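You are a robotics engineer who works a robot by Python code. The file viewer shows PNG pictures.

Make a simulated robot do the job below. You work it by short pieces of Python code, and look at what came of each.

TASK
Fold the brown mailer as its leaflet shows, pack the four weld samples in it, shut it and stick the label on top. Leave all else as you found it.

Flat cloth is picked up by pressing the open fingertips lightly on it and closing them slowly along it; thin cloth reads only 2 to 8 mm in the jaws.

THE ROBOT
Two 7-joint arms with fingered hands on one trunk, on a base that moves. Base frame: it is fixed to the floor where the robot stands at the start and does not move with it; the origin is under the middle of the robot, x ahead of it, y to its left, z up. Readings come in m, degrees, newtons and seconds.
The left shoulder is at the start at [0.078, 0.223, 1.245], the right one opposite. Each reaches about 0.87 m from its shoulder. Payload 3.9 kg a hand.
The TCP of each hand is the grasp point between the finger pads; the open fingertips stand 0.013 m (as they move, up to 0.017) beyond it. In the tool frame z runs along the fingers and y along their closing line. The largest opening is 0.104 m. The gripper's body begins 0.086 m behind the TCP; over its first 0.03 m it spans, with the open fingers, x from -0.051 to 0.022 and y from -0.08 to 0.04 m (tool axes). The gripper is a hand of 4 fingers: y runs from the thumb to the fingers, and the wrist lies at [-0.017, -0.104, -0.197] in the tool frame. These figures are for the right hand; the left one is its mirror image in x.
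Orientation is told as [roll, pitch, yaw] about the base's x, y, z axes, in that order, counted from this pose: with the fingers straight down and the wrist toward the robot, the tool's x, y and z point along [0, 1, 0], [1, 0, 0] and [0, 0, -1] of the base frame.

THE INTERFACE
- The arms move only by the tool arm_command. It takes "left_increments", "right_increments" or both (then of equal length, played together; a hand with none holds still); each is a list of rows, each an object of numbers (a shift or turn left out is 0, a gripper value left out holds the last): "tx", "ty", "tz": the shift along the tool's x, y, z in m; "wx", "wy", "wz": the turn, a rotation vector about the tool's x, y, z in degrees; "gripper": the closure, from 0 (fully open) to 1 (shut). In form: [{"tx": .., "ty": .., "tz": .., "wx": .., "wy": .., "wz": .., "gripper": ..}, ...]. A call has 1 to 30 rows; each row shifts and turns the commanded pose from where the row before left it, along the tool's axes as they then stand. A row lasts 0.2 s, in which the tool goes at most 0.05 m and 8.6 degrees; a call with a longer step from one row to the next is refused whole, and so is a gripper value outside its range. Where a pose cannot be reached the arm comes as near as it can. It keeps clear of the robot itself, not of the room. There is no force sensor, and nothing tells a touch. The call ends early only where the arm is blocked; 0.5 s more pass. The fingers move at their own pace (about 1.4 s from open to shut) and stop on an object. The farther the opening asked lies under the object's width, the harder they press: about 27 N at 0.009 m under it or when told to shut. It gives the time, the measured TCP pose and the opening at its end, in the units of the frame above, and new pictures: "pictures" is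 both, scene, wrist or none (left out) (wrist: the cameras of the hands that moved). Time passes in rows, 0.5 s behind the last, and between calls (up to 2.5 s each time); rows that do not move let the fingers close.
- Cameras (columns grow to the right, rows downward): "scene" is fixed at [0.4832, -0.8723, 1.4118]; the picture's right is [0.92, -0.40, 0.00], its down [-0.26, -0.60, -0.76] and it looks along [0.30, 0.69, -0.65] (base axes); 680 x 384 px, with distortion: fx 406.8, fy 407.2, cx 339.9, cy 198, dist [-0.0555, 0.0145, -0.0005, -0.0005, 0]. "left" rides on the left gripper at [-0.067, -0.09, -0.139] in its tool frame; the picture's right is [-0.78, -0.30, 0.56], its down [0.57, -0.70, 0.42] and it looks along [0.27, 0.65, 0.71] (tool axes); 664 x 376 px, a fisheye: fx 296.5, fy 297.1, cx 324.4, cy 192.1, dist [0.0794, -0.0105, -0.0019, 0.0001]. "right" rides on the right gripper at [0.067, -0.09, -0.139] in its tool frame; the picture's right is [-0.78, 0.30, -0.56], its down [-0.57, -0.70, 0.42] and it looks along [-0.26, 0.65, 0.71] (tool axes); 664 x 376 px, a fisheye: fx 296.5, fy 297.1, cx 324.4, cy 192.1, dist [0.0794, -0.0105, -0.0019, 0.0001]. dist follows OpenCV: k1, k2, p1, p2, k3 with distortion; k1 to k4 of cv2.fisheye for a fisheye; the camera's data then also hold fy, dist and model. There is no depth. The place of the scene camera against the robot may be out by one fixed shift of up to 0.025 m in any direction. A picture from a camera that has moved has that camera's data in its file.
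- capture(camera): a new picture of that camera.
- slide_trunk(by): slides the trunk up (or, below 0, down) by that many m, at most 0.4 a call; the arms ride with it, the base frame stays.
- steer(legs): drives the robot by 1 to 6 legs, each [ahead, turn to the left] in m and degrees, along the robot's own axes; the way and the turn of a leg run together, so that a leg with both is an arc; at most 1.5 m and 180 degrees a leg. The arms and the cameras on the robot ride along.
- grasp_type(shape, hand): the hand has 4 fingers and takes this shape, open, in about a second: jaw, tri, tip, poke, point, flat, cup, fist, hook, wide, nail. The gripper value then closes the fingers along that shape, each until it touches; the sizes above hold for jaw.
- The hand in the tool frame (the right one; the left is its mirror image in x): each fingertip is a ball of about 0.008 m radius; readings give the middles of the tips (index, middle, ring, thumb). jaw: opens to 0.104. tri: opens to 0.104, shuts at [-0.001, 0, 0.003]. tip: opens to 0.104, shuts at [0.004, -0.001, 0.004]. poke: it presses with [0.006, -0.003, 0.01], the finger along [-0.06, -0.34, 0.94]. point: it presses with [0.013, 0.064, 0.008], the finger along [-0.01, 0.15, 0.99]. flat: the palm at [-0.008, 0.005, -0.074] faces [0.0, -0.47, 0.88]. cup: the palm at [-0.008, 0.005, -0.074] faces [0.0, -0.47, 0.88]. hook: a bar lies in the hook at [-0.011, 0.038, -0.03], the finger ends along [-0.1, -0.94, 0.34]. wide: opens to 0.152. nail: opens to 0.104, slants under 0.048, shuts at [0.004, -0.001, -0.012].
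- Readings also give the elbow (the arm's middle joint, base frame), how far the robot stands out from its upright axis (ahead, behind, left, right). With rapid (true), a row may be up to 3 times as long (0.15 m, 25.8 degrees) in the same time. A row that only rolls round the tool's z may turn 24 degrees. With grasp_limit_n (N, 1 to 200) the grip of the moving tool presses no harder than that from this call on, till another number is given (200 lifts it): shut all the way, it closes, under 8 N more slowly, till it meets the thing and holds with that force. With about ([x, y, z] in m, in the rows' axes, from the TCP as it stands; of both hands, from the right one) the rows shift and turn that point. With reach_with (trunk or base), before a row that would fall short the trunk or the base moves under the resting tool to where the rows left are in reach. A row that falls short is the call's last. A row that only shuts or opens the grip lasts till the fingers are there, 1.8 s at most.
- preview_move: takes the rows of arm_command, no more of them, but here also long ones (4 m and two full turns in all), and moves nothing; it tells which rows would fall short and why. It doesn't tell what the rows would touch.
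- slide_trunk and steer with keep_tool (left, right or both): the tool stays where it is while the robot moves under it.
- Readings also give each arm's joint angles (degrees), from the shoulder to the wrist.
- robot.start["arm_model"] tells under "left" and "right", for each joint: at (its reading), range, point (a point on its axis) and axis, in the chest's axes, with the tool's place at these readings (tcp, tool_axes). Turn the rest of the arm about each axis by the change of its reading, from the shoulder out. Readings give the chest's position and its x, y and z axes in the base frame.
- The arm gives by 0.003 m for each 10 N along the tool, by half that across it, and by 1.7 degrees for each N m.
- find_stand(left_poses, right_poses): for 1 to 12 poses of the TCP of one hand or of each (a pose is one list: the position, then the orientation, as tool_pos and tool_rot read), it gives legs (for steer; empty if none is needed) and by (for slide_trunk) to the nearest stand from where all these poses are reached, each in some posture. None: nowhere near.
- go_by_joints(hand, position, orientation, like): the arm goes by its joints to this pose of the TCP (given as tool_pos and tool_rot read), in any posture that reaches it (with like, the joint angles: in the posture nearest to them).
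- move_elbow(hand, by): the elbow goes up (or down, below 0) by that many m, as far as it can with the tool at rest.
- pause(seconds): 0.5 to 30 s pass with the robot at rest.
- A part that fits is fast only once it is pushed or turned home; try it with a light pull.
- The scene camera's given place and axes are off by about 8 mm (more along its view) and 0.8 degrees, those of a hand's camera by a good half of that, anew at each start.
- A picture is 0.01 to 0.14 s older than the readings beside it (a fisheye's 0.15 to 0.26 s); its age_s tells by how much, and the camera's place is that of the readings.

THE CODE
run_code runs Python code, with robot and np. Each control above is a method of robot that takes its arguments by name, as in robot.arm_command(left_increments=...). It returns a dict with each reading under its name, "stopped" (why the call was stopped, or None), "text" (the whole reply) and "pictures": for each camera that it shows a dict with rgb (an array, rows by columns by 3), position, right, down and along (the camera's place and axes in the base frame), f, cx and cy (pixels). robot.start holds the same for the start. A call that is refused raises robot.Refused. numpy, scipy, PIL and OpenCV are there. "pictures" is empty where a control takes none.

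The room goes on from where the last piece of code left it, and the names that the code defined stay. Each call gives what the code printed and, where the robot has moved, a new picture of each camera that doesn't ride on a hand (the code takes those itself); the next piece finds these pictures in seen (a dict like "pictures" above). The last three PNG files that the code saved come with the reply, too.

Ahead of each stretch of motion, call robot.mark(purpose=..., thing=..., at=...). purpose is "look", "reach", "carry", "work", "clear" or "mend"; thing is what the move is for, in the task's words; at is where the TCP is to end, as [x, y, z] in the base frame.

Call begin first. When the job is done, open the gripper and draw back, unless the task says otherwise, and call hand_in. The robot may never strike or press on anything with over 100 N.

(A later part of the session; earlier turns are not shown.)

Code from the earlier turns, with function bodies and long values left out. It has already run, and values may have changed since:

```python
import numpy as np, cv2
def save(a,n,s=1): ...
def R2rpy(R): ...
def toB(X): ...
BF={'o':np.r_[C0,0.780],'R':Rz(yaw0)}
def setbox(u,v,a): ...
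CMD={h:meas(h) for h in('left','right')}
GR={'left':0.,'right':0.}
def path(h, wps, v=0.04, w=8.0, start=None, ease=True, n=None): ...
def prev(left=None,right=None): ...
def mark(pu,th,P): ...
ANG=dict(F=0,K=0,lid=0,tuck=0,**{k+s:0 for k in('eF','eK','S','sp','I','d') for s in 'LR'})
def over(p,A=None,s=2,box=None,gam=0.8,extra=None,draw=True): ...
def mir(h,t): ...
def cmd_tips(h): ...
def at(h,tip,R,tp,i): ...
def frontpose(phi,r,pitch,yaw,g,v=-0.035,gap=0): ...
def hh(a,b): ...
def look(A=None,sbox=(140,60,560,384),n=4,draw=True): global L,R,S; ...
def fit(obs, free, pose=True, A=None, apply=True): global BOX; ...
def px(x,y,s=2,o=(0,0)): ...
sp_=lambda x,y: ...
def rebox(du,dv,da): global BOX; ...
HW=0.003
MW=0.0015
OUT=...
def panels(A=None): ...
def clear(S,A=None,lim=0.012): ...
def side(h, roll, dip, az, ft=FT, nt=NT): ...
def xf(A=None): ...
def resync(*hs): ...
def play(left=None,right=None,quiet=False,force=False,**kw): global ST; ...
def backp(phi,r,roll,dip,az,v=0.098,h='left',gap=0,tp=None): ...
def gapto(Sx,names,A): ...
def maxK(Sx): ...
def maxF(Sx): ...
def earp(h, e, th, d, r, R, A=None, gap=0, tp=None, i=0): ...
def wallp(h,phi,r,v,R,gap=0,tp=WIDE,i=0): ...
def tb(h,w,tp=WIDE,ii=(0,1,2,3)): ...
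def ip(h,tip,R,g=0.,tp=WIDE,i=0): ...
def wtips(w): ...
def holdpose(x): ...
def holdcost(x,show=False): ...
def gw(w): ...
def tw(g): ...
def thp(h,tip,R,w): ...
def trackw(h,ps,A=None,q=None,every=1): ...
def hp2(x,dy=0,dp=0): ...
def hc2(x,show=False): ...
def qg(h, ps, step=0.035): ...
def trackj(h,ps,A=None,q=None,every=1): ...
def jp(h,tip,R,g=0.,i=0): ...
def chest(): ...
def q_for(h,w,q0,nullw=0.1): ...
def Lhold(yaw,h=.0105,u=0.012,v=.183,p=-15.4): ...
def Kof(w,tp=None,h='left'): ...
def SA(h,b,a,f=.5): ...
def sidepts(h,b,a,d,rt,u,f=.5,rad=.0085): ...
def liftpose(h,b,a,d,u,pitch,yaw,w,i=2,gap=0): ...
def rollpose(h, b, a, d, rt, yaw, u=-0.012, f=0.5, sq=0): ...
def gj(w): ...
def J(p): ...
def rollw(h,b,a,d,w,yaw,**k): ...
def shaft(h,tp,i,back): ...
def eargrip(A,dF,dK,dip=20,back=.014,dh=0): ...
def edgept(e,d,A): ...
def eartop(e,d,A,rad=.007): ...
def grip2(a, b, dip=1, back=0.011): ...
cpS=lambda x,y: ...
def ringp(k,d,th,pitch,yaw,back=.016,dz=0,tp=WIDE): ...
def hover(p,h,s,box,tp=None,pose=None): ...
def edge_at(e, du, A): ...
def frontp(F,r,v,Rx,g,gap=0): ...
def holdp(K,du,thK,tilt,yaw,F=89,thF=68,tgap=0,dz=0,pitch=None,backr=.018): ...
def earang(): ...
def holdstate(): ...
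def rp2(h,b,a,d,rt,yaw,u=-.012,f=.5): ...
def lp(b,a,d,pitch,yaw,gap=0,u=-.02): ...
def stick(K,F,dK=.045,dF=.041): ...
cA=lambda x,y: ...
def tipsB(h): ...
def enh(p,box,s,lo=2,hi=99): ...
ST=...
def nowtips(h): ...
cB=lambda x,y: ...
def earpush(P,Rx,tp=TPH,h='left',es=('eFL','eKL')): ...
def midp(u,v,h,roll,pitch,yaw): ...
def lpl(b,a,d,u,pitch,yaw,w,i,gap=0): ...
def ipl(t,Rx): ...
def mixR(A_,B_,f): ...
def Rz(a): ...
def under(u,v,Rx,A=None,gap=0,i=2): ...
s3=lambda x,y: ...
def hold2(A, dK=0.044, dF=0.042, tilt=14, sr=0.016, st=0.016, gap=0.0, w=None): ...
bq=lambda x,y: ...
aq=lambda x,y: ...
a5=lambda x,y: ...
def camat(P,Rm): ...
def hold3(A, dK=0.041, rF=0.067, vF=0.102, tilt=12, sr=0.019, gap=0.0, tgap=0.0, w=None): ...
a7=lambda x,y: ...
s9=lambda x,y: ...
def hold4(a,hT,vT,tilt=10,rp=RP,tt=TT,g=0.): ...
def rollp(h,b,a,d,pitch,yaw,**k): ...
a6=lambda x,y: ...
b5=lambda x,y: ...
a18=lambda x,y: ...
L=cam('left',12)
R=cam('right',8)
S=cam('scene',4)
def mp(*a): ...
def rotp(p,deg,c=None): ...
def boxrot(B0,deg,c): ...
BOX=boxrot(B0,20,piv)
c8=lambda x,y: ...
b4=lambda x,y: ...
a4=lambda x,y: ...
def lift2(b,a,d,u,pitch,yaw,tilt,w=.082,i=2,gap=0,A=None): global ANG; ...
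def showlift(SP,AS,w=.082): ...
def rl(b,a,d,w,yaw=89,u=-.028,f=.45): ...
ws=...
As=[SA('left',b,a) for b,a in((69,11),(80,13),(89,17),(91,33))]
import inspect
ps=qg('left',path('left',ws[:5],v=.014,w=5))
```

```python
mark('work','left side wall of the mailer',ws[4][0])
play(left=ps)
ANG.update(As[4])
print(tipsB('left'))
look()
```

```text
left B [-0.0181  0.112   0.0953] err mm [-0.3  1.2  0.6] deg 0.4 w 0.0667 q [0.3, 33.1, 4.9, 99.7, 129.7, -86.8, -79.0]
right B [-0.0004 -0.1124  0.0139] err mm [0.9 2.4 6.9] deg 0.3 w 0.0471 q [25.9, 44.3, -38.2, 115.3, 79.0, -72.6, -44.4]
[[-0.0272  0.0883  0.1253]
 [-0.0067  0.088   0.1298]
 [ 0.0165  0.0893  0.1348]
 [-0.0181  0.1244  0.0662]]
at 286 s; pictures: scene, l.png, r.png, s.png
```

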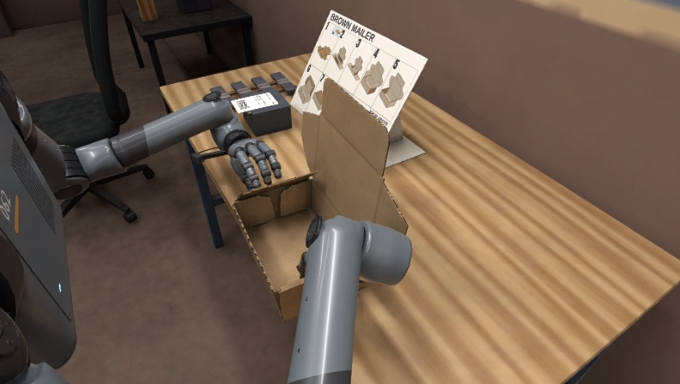

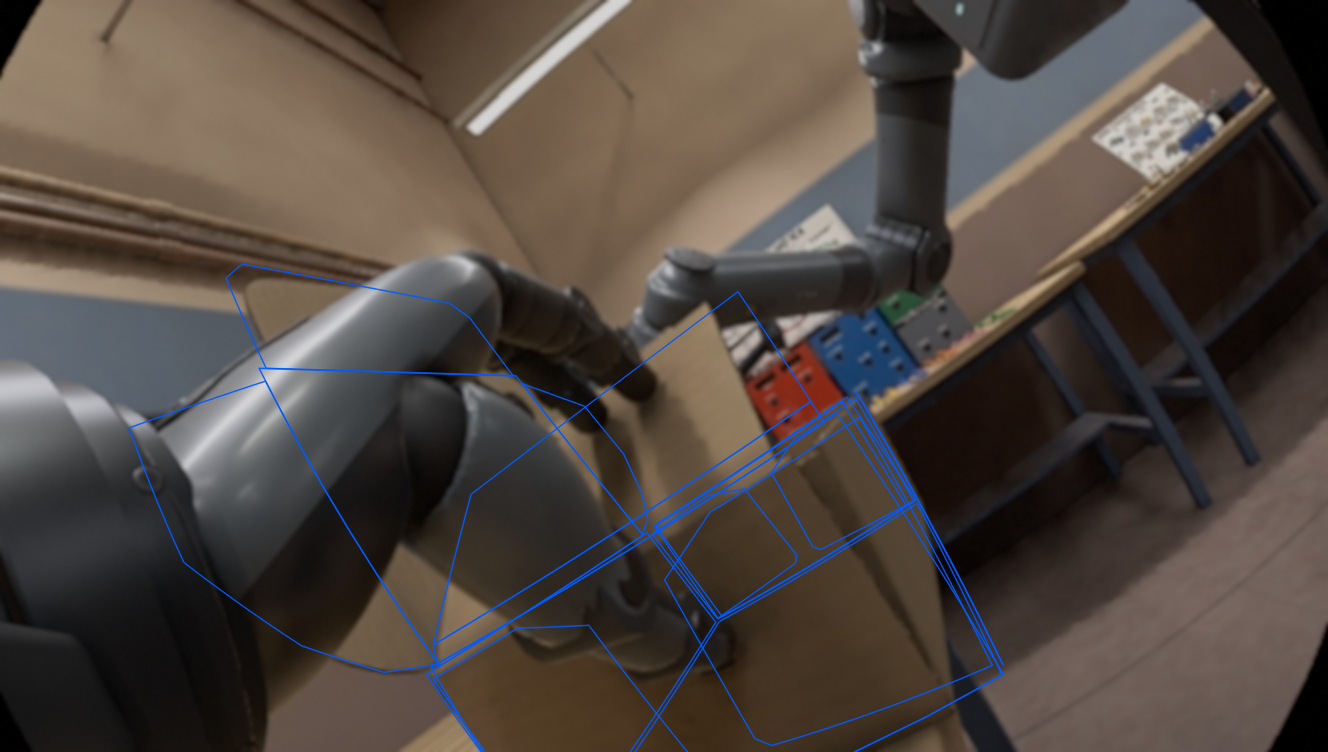

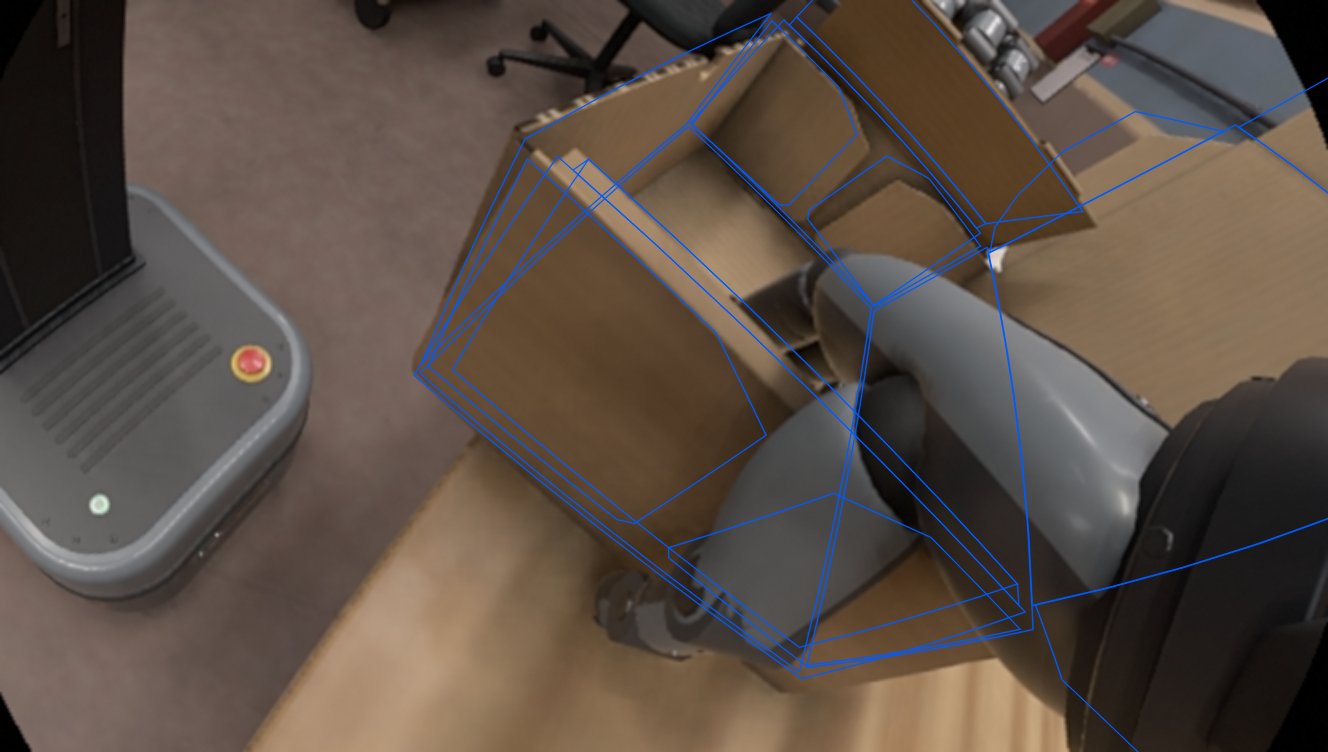

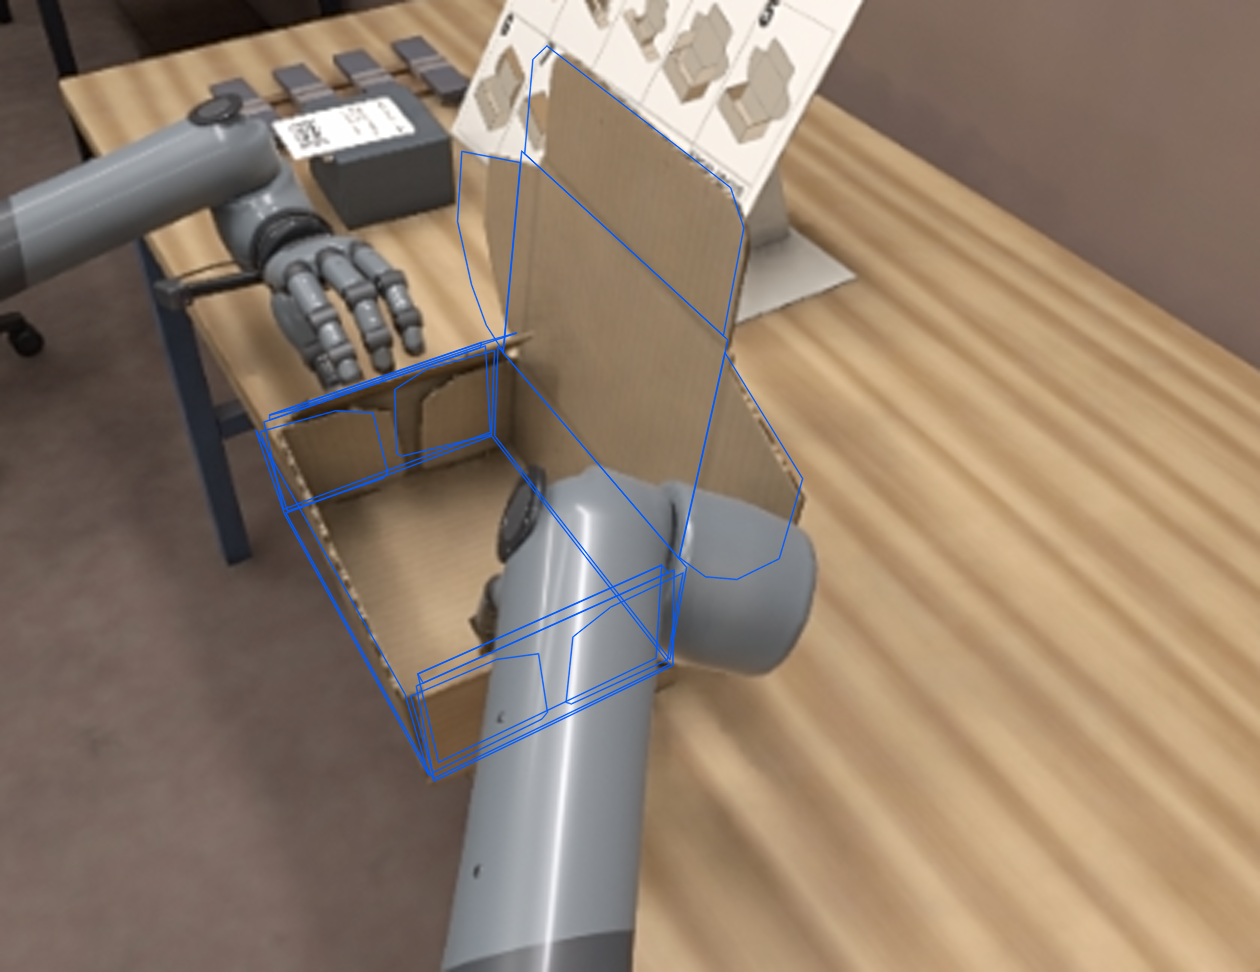

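```python
save(enh(S,(210,130,400,330),6),'s.png');save(enh(R,(180,0,580,360),3),'r.png');save(enh(L,(200,120,520,376),4),'l.png')
```

```text
at 286 s; pictures: s.png, r.png, l.png
```

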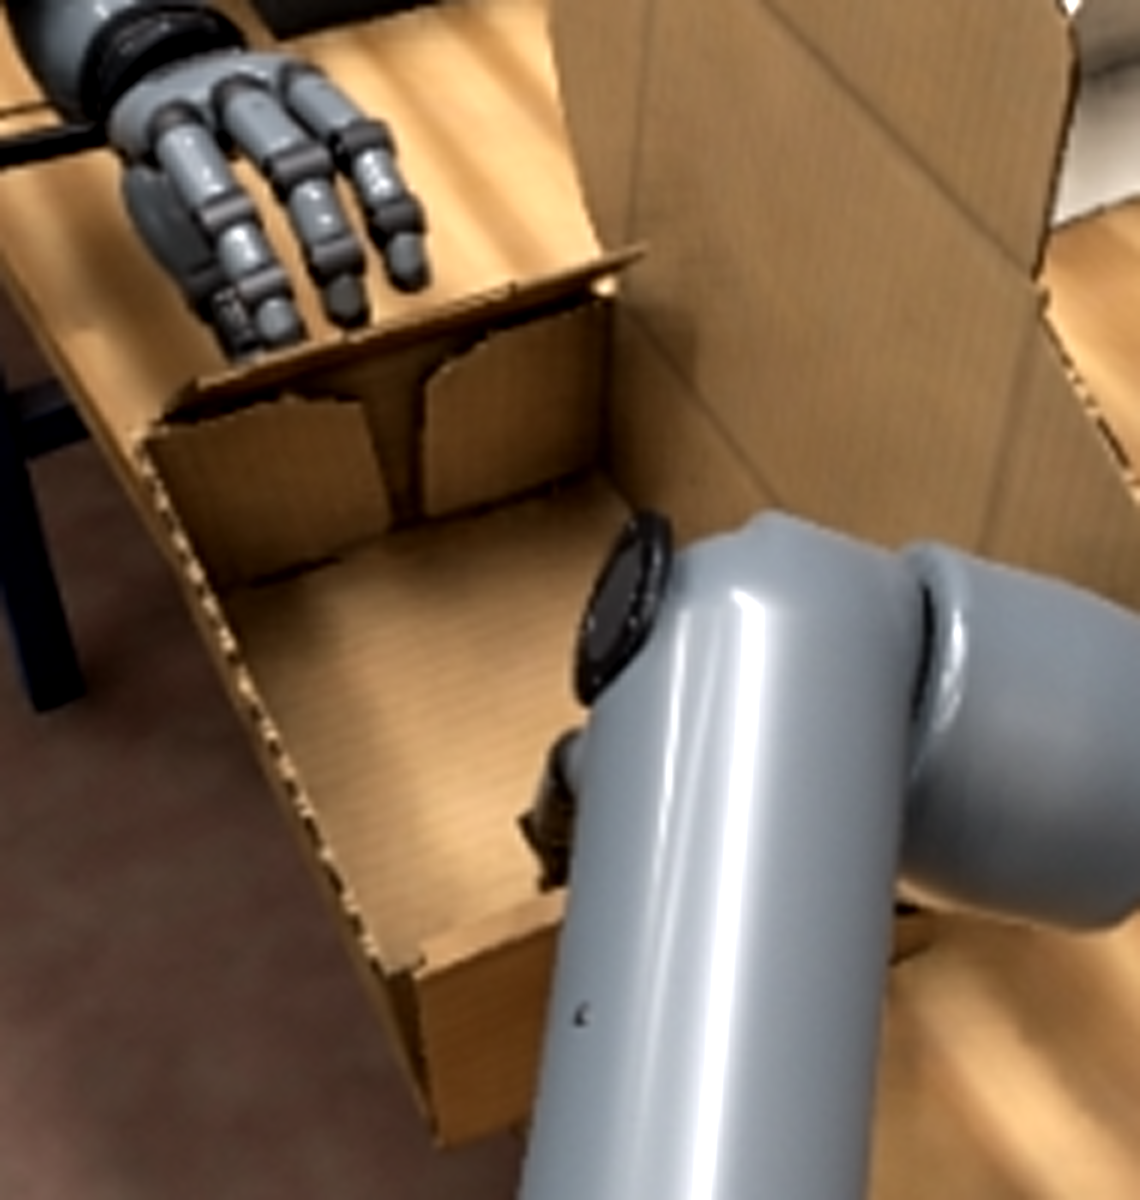

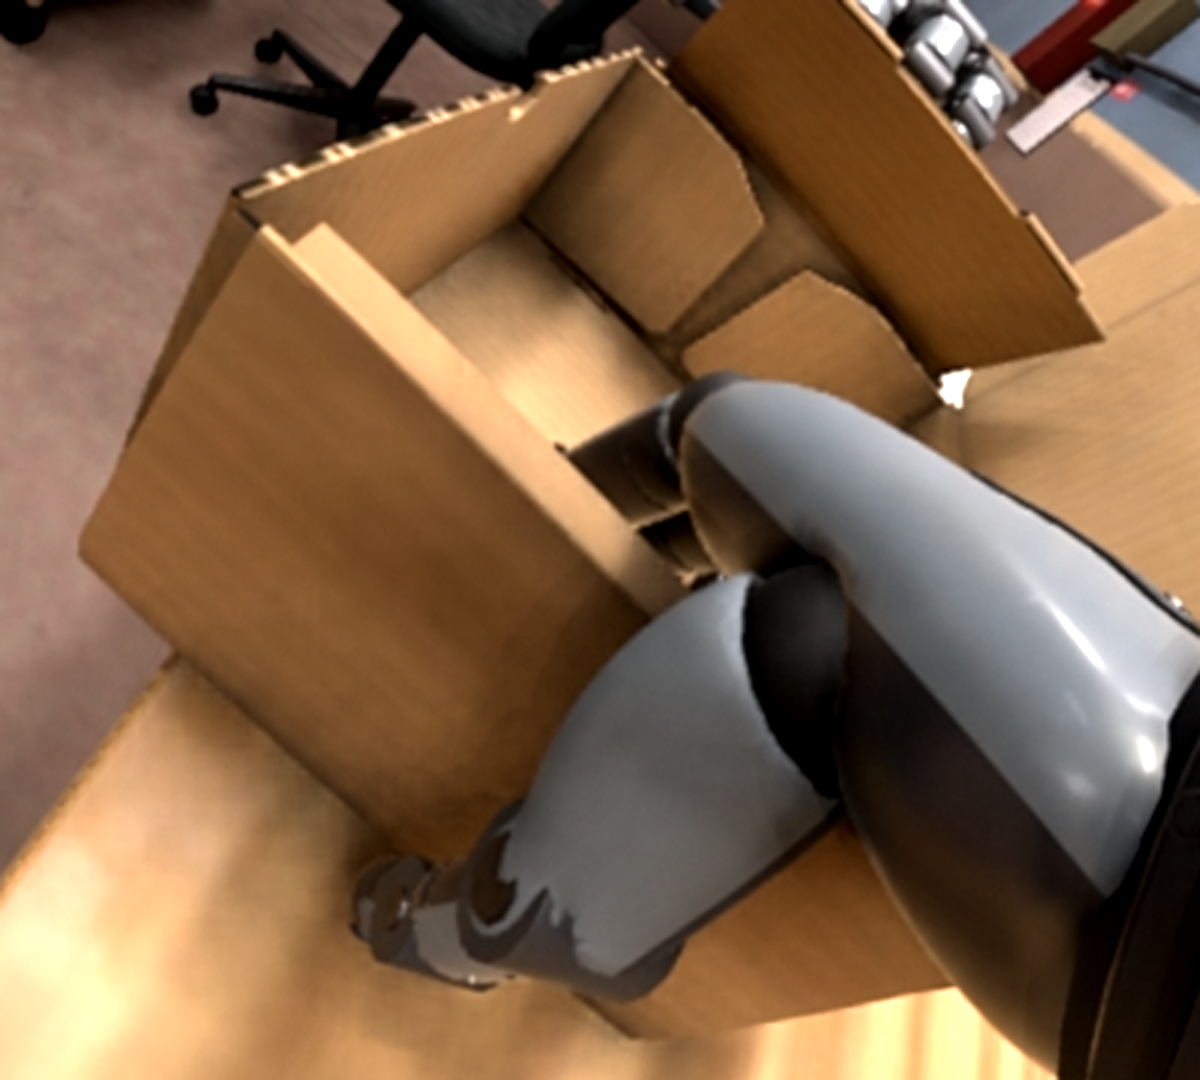

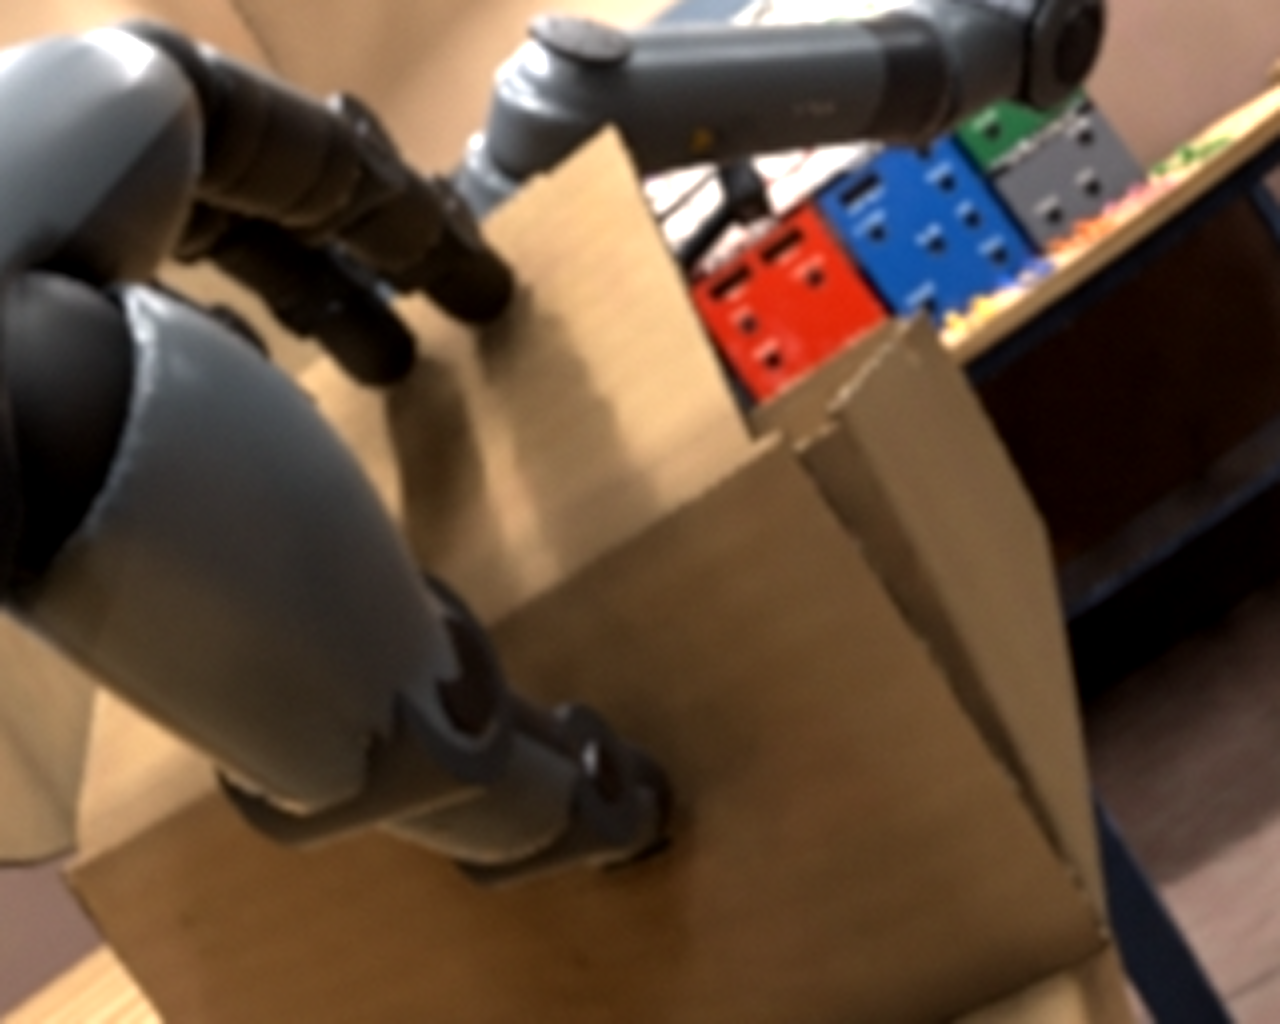

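```python
print({k:np.round(OUT[k],4).tolist() for k in['SL','spL','IL','F','floor','eFL']},MW,HW)
s_=lambda x,y:px(x,y,6,(210,130));r_=lambda x,y:px(x,y,3,(180,0));l_=lambda x,y:px(x,y,4,(200,120))
ui=max(p[0] for p in OUT['IL']);us=max(p[0] for p in OUT['SL'])
obs=[(S,s_(143,440),'F',-.162,.119),(S,s_(385,975),'F',-.162,-.119),(S,s_(440,1145),'SR',-us,-.1235,0),(S,s_(645,250),'IL',ui,.293),(S,s_(197,382),'IL',-ui,.293),
(R,r_(233,192),'F',-.162,-.119),(R,r_(638,50),'F',-.162,.119),(R,r_(80,552),'SR',-us,-.1235,0),(R,r_(635,1038),'SR',us,-.1235,0),(R,r_(1103,338),'IL',ui,.293),
(L,l_(783,432),'SL',-us,.206,0),(L,l_(68,873),'SL',us,.206,0),(L,l_(1105,945),'SL',-us,.1235,0),(L,l_(612,127),'IL',-ui,.293)]
fit(obs,['F','SL','spL','IL','SR'])
print(tipsB('left'),tipsB('right'))
save(over(L),'l.png');save(over(R),'r.png');save(over(S,None,3,(140,60,560,384)),'s.png')
```

```text
{'SL': [[-0.081, 0.1235], [0.081, 0.1235], [0.081, 0.206], [-0.081, 0.206]], 'spL': [[-0.077, 0.206], [0.077, 0.206], [0.077, 0.213], [-0.077, 0.213]], 'IL': [[-0.077, 0.213], [0.077, 0.213], [0.074, 0.293], [-0.074, 0.293]], 'F': [[-0.0805, -0.12], [-0.0805, 0.12], [-0.162, 0.12], [-0.162, -0.12]], 'floor': [[-0.0805, -0.1223], [-0.0805, 0.1223], [0.0805, 0.1223], [0.0805, -0.1223]], 'eFL': [[-0.082, 0.12], [-0.082, 0.19], [-0.086, 0.194], [-0.144, 0.194], [-0.156, 0.17], [-0.159, 0.12]]} 0.0015 0.003
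box [-0.1274  0.0793 -5.8104] {'F': 84.4, 'SL': 92.2, 'spL': -106.1, 'IL': 147.3, 'SR': -34.2} res [-1.8 -2.1 -1.6 -1.1 -0.5 -0.8  0.6 -3.7 -2.6 -3.3  1.  -1.3  2.2 -1.   0.2 -0.4  1.5  2.4  0.1  3.8 -2.3 -4.4 -3.3 -4.3 -0.8 -3.4  2.4 -0.8]
[[-0.0404  0.0914  0.1253]
 [-0.02    0.0925  0.1298]
 [ 0.0031  0.0955  0.1348]
 [-0.034   0.1281  0.0662]] [[-0.0137 -0.0795  0.0119]
 [ 0.0055 -0.0744  0.0116]
 [ 0.0264 -0.0704  0.0159]
 [ 0.0071 -0.1385  0.0101]]
at 286 s; pictures: l.png, r.png, s.png
```

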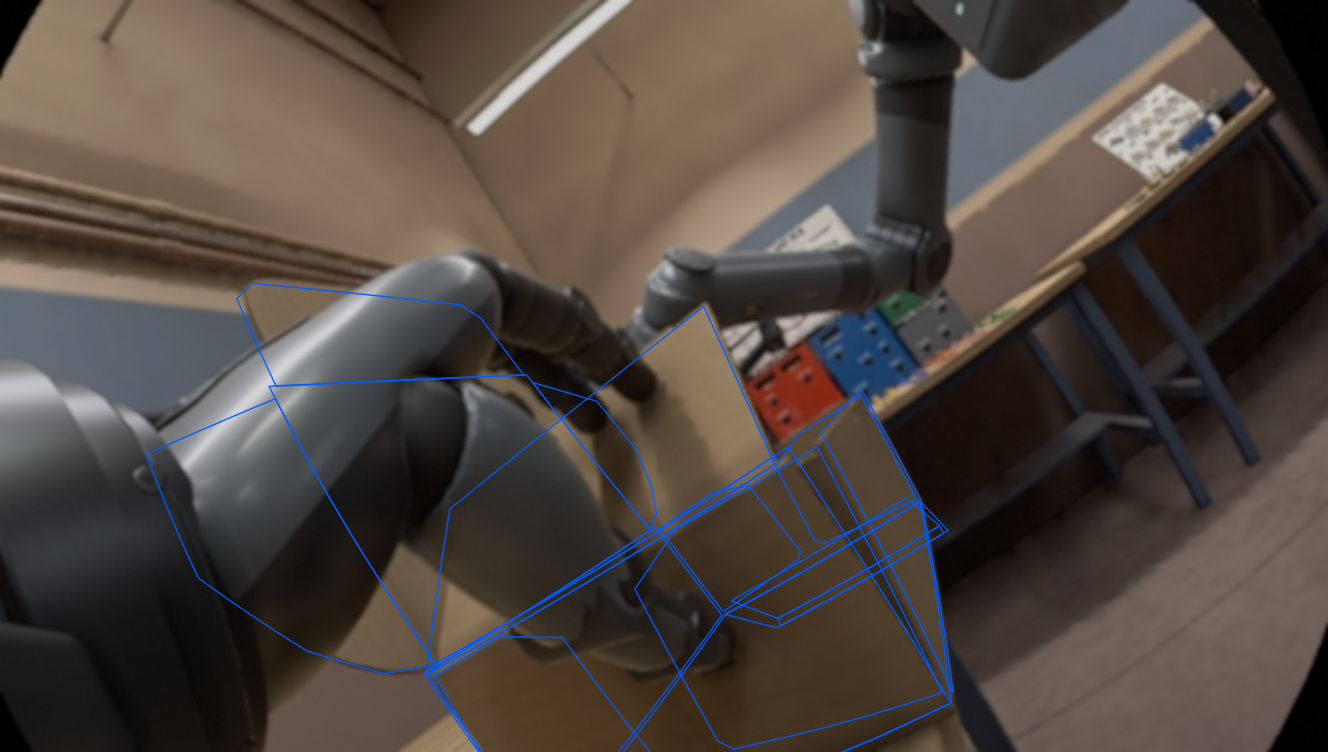

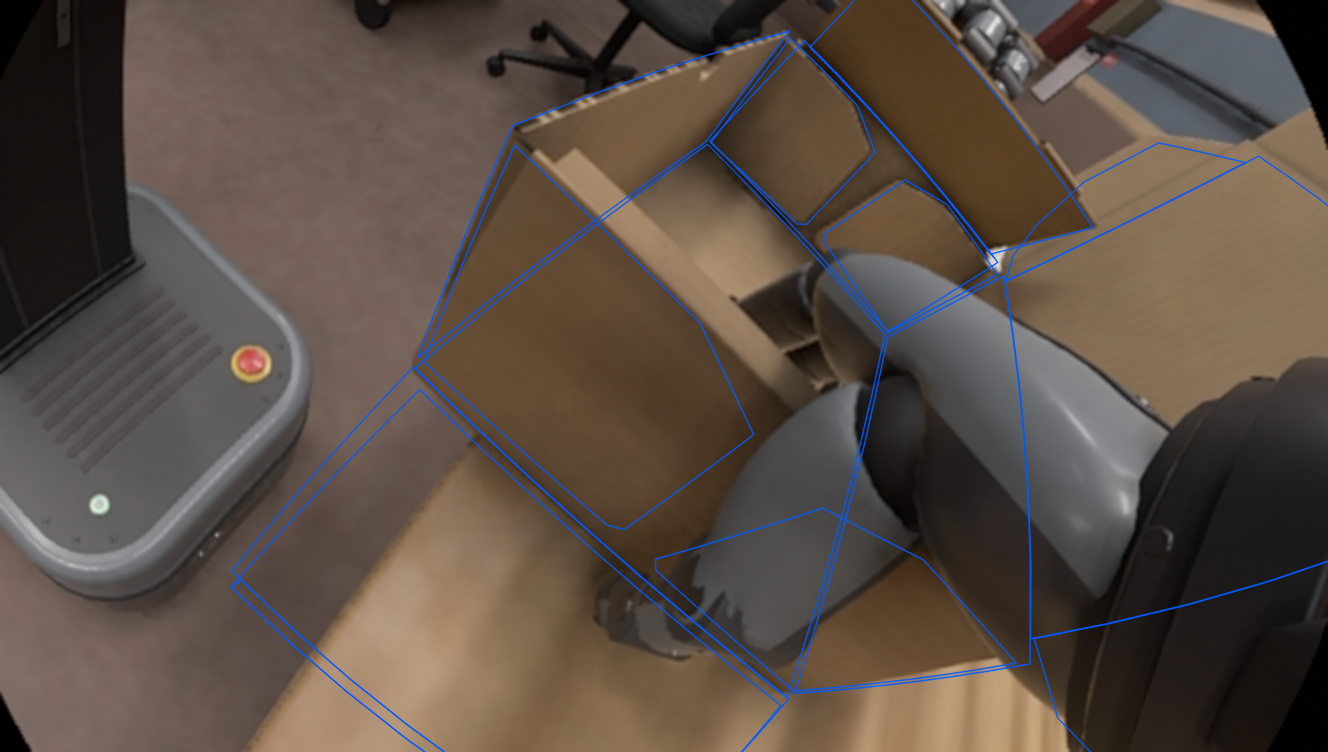

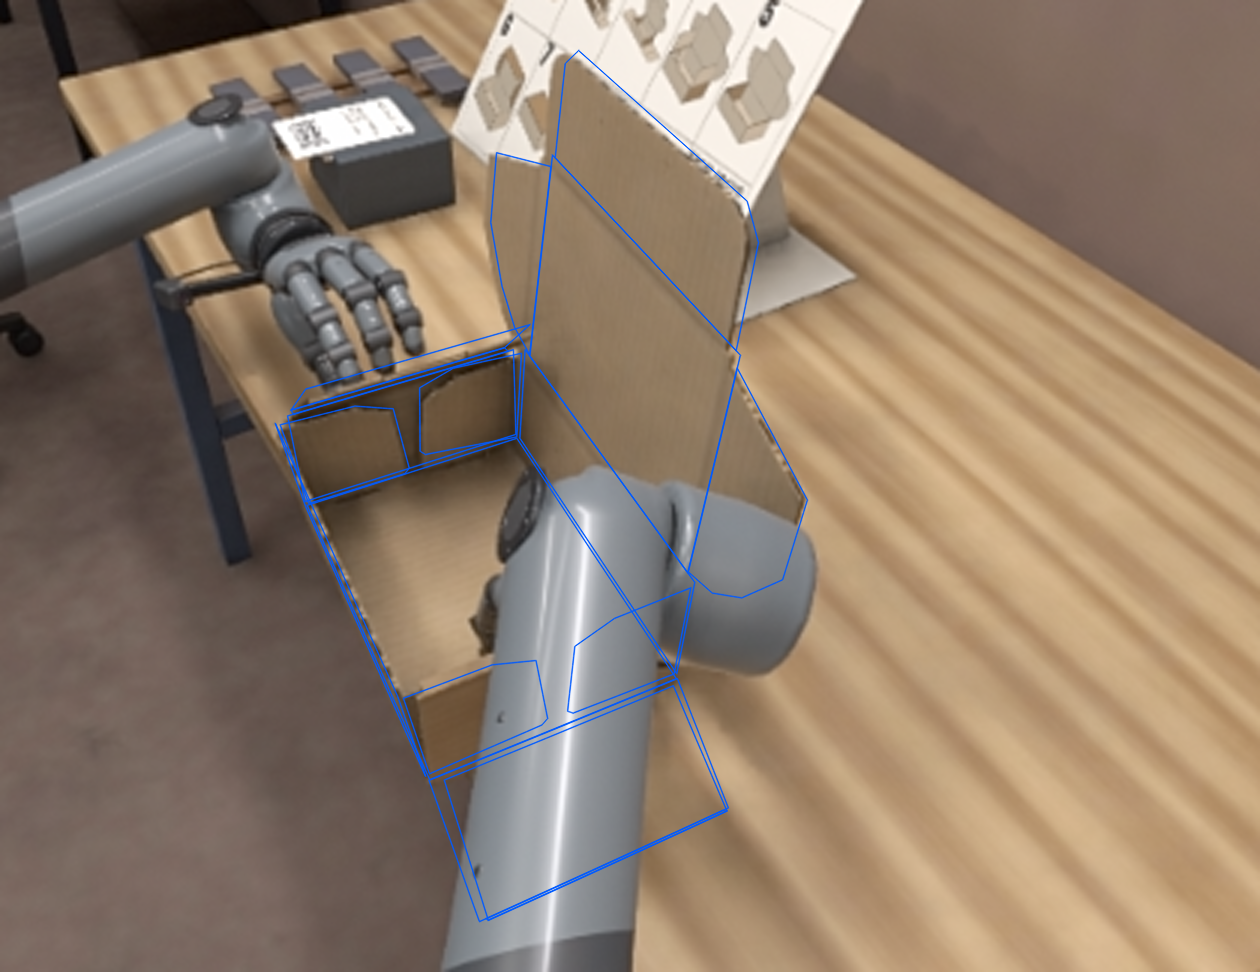

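```python
ANG.update(SR=93,spL=20,IL=28,SL=91)
obs=[o for o in obs]
obs[3]=(S,s_(645,250),'IL',.074,.293);obs[4]=(S,s_(197,382),'IL',-.074,.293);obs[9]=(R,r_(1103,338),'IL',.074,.293);obs[13]=(L,l_(612,127),'IL',-.074,.293)
obs+=[(L,l_(835,407),'F',-.162,.119),(L,l_(915,315),'F',-.162,-.119),(R,r_(938,370),'IL',.077,.213),(R,r_(665,62),'IL',-.077,.213)]
fit(obs,['F','SL','IL'])
tl=tipsB('left');print(tl)
X=xf();print('tips in IL',(tl-X['IL'][1])@X['IL'][0]);print('in SL',(tl-X['SL'][1])@X['SL'][0])
print(R2rpy(BF['R'].T@CMD['left'][1]),toB(CMD['left'][0]),GR)
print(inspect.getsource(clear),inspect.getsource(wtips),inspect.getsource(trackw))
```

```text
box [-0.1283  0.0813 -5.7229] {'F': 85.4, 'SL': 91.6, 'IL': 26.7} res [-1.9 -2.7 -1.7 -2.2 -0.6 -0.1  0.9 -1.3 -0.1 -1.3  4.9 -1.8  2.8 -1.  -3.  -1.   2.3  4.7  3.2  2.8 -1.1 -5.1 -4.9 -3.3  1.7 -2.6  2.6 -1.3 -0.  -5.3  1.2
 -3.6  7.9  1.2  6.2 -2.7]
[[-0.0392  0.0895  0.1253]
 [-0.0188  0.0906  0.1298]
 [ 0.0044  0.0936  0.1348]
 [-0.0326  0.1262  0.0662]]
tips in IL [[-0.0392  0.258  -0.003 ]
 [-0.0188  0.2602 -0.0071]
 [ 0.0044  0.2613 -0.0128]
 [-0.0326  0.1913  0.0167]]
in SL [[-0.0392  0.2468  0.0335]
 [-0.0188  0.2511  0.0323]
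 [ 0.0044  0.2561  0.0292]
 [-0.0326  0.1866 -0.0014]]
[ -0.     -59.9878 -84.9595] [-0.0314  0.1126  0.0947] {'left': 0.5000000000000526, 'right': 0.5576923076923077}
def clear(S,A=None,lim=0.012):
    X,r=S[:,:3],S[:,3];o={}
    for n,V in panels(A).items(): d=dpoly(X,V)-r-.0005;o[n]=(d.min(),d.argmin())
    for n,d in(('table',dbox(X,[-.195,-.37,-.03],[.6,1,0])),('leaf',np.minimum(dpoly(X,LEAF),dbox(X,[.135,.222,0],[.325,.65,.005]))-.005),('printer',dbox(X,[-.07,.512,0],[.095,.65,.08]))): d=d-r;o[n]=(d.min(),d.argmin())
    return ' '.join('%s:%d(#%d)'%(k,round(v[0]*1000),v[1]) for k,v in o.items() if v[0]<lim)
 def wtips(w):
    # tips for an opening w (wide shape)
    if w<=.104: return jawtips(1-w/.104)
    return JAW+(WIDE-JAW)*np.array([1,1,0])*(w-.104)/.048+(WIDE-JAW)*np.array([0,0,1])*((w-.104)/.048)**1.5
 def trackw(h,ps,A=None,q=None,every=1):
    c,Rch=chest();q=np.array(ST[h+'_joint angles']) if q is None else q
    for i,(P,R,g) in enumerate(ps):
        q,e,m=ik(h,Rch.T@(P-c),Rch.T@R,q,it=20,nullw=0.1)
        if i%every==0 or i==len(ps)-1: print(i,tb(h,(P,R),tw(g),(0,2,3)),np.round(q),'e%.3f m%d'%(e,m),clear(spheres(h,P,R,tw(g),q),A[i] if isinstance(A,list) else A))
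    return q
at 286 s; pictures: none, as the robot has not moved
```

```python
BOX=[BOX[0],0.0783,BOX[2]];setbox(*BOX)
print(np.array(ST['left_fingertips']),'\n',np.array([mir('left',t) for t in wtips(.076)]))
print(tipsB('left'))
ws=[];As=[]
for a,d,w in[(66,.047,.074),(82,.047,.069),(98,.047,.062),(114,.047,.055),(128,.047,.047)]:
    (p,rt)=rl(90.5,a,d,w,yaw=88,u=-.039);ws.append(p);As.append(SA('left',90.5,a,.45));print(a,np.round(toB(p[0]),4),np.round(R2rpy(BF['R'].T@p[1]),1),round(p[2],3),round(rt,3))
trackw('left',ws,As)
```

```text
[[-0.0095  0.0378  0.0051]
 [ 0.0109  0.042   0.0034]
 [ 0.0342  0.0459  0.    ]
 [ 0.0003 -0.0314  0.004 ]] 
 [[-0.0107  0.046   0.004 ]
 [ 0.011   0.046   0.004 ]
 [ 0.0337  0.046   0.    ]
 [-0.     -0.0463  0.0015]]
[[-0.0395  0.0925  0.1253]
 [-0.0191  0.0936  0.1298]
 [ 0.0041  0.0966  0.1348]
 [-0.0329  0.1292  0.0662]]
66 [-0.0294  0.1095  0.0827] [  0.  -56.6 -88. ] 0.513 0.041
82 [-0.0298  0.106   0.0765] [ -0.  -48.5 -88. ] 0.546 0.04
98 [-0.0302  0.1043  0.0698] [  0.  -40.3 -88. ] 0.592 0.04
114 [-0.0305  0.1045  0.0615] [ -0. -34. -88.] 0.638 0.037
128 [-0.0308  0.1061  0.055 ] [  0.  -28.7 -88. ] 0.691 0.035
0 [[-0.039, 0.081, 0.118], [0.005, 0.086, 0.12], [-0.03, 0.133, 0.044]] [  3.  32.   3.  98. 126. -89. -79.] e0.000 m25 eFL:10(#46) SL:0(#46) IL:0(#7)
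1 [[-0.039, 0.075, 0.106], [0.005, 0.079, 0.108], [-0.031, 0.133, 0.043]] [  3.  35.   1. 103. 120. -86. -76.] e0.000 m28 eFL:10(#46) SL:0(#46) IL:0(#7)
2 [[-0.039, 0.072, 0.092], [0.004, 0.076, 0.095], [-0.031, 0.133, 0.043]] [  3.  38.  -2. 108. 115. -83. -72.] e0.000 m31 eFL:10(#46) SL:0(#46) IL:0(#20)
3 [[-0.039, 0.072, 0.078], [0.003, 0.076, 0.081], [-0.031, 0.133, 0.04]] [  4.  41.  -4. 110. 111. -81. -69.] e0.000 m33 eFL:10(#46) SL:0(#46) IL:0(#20)
4 [[-0.039, 0.076, 0.067], [0.002, 0.08, 0.07], [-0.032, 0.133, 0.038]] [  5.  44.  -7. 112. 107. -79. -67.] e0.000 m31 eFL:10(#46) SL:0(#46) IL:0(#20)
at 286 s; pictures: none, as the robot has not moved
```

```python
ws2=[(p[0]+BF['R']@[0,.003*(1-i/6),0],p[1],p[2]) for i,p in enumerate(ws)]
ps=qg('left',path('left',ws2,v=.009,w=4))
print(len(ps),[round(p[2],2) for p in ps])
mark('work','left inner wall of the mailer',ws2[-1][0])
play(left=ps,grasp_limit_n=14)
ANG.update(As[-1]);print(tipsB('left'),nowtips('left'))
look()
```

```text
10 [0.5, 0.5, 0.5, 0.54, 0.54, 0.58, 0.58, 0.64, 0.64, 0.69]
left B [-0.0307  0.1046  0.0571] err mm [ 0.1 -2.5  2.1] deg 0.4 w 0.0471 q [4.3, 44.6, -6.6, 113.0, 107.4, -78.7, -67.0]
right B [ 0.0009 -0.1065  0.014 ] err mm [0.3 1.7 7. ] deg 0.3 w 0.0455 q [25.9, 44.4, -38.1, 115.4, 79.2, -72.5, -44.5]
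[[-0.0396  0.0738  0.0689]
 [-0.0186  0.074   0.0694]
 [ 0.0024  0.0768  0.0725]
 [-0.0315  0.1287  0.0414]] [[-0.0399  0.076   0.068 ]
 [-0.0188  0.0756  0.068 ]
 [ 0.0014  0.0783  0.072 ]
 [-0.0324  0.1296  0.041 ]]
at 288 s; pictures: scene, l.png, r.png, s.png
```

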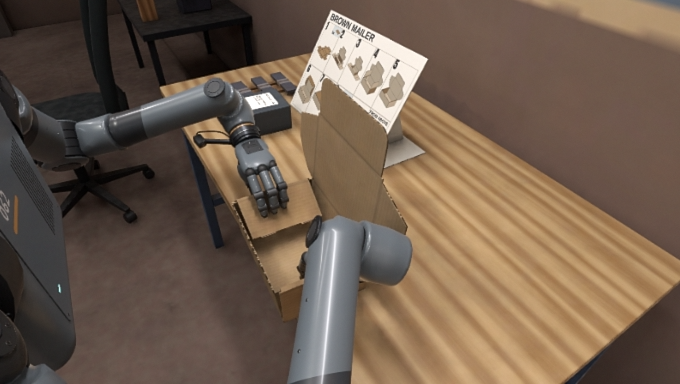

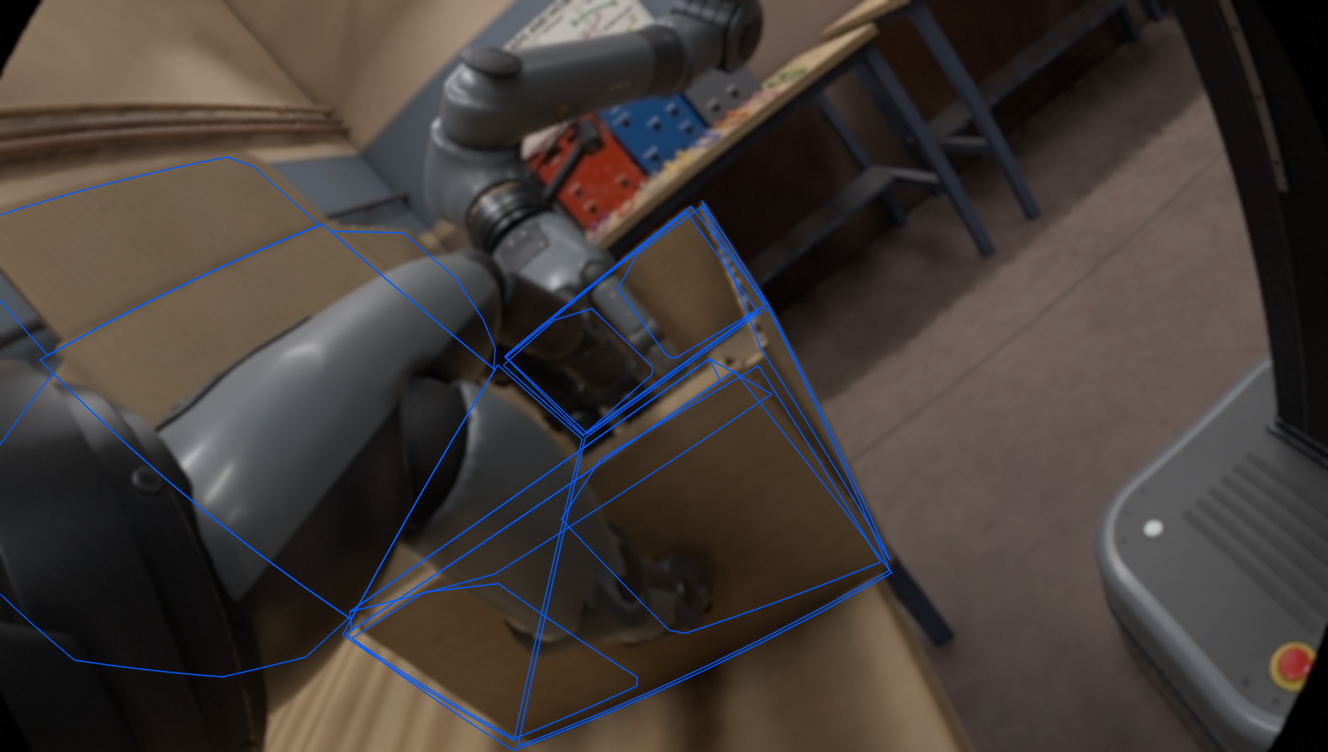

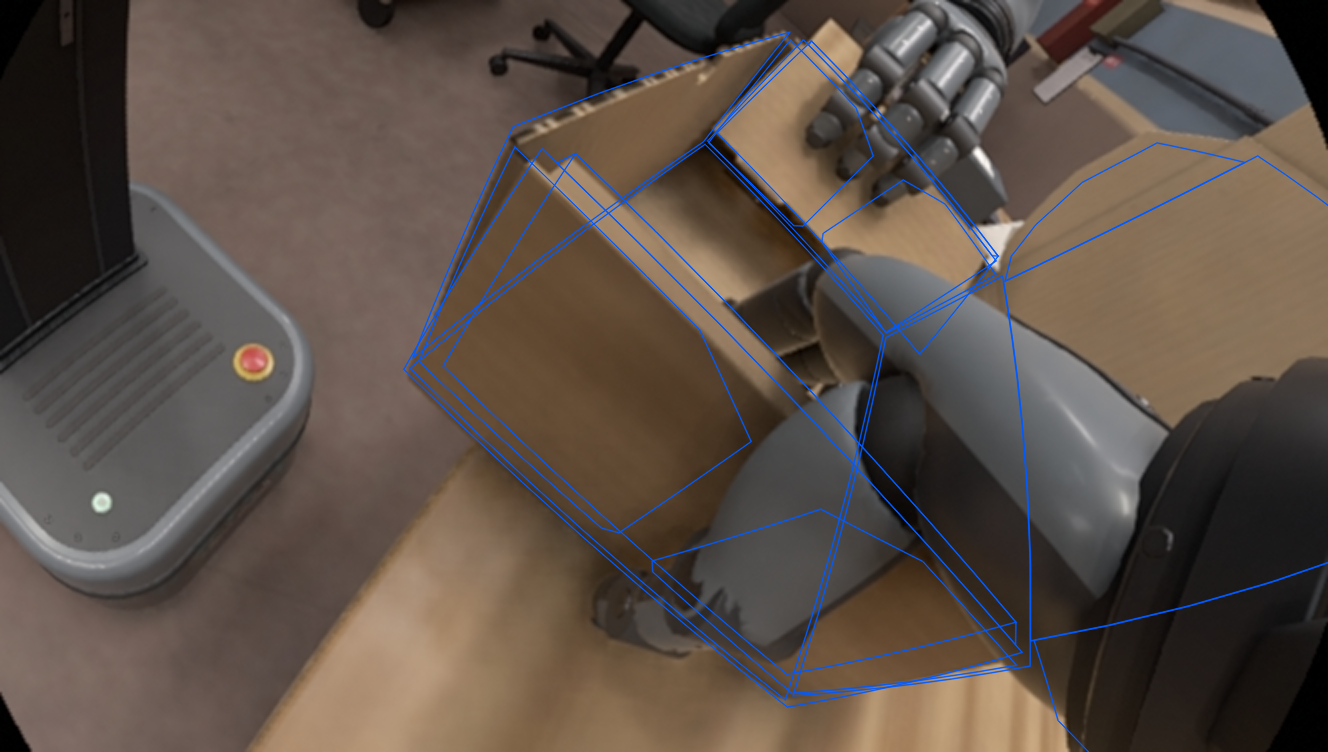

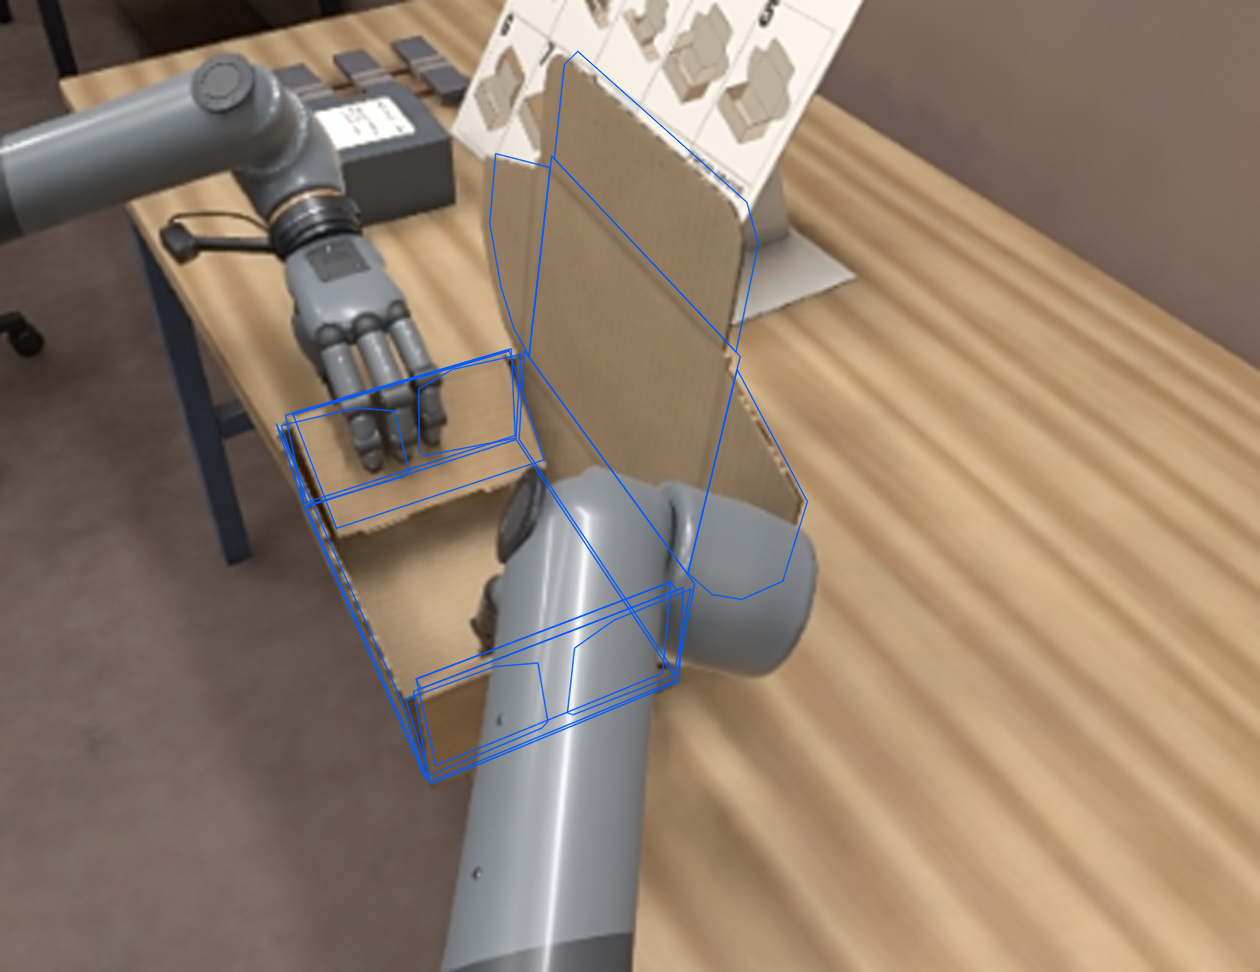

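```python
save(enh(S,(210,130,400,330),6),'s.png');save(enh(R,(320,0,540,180),6),'r.png');save(enh(L,(150,80,470,376),4),'l.png')
```

```text
at 288 s; pictures: s.png, r.png, l.png
```

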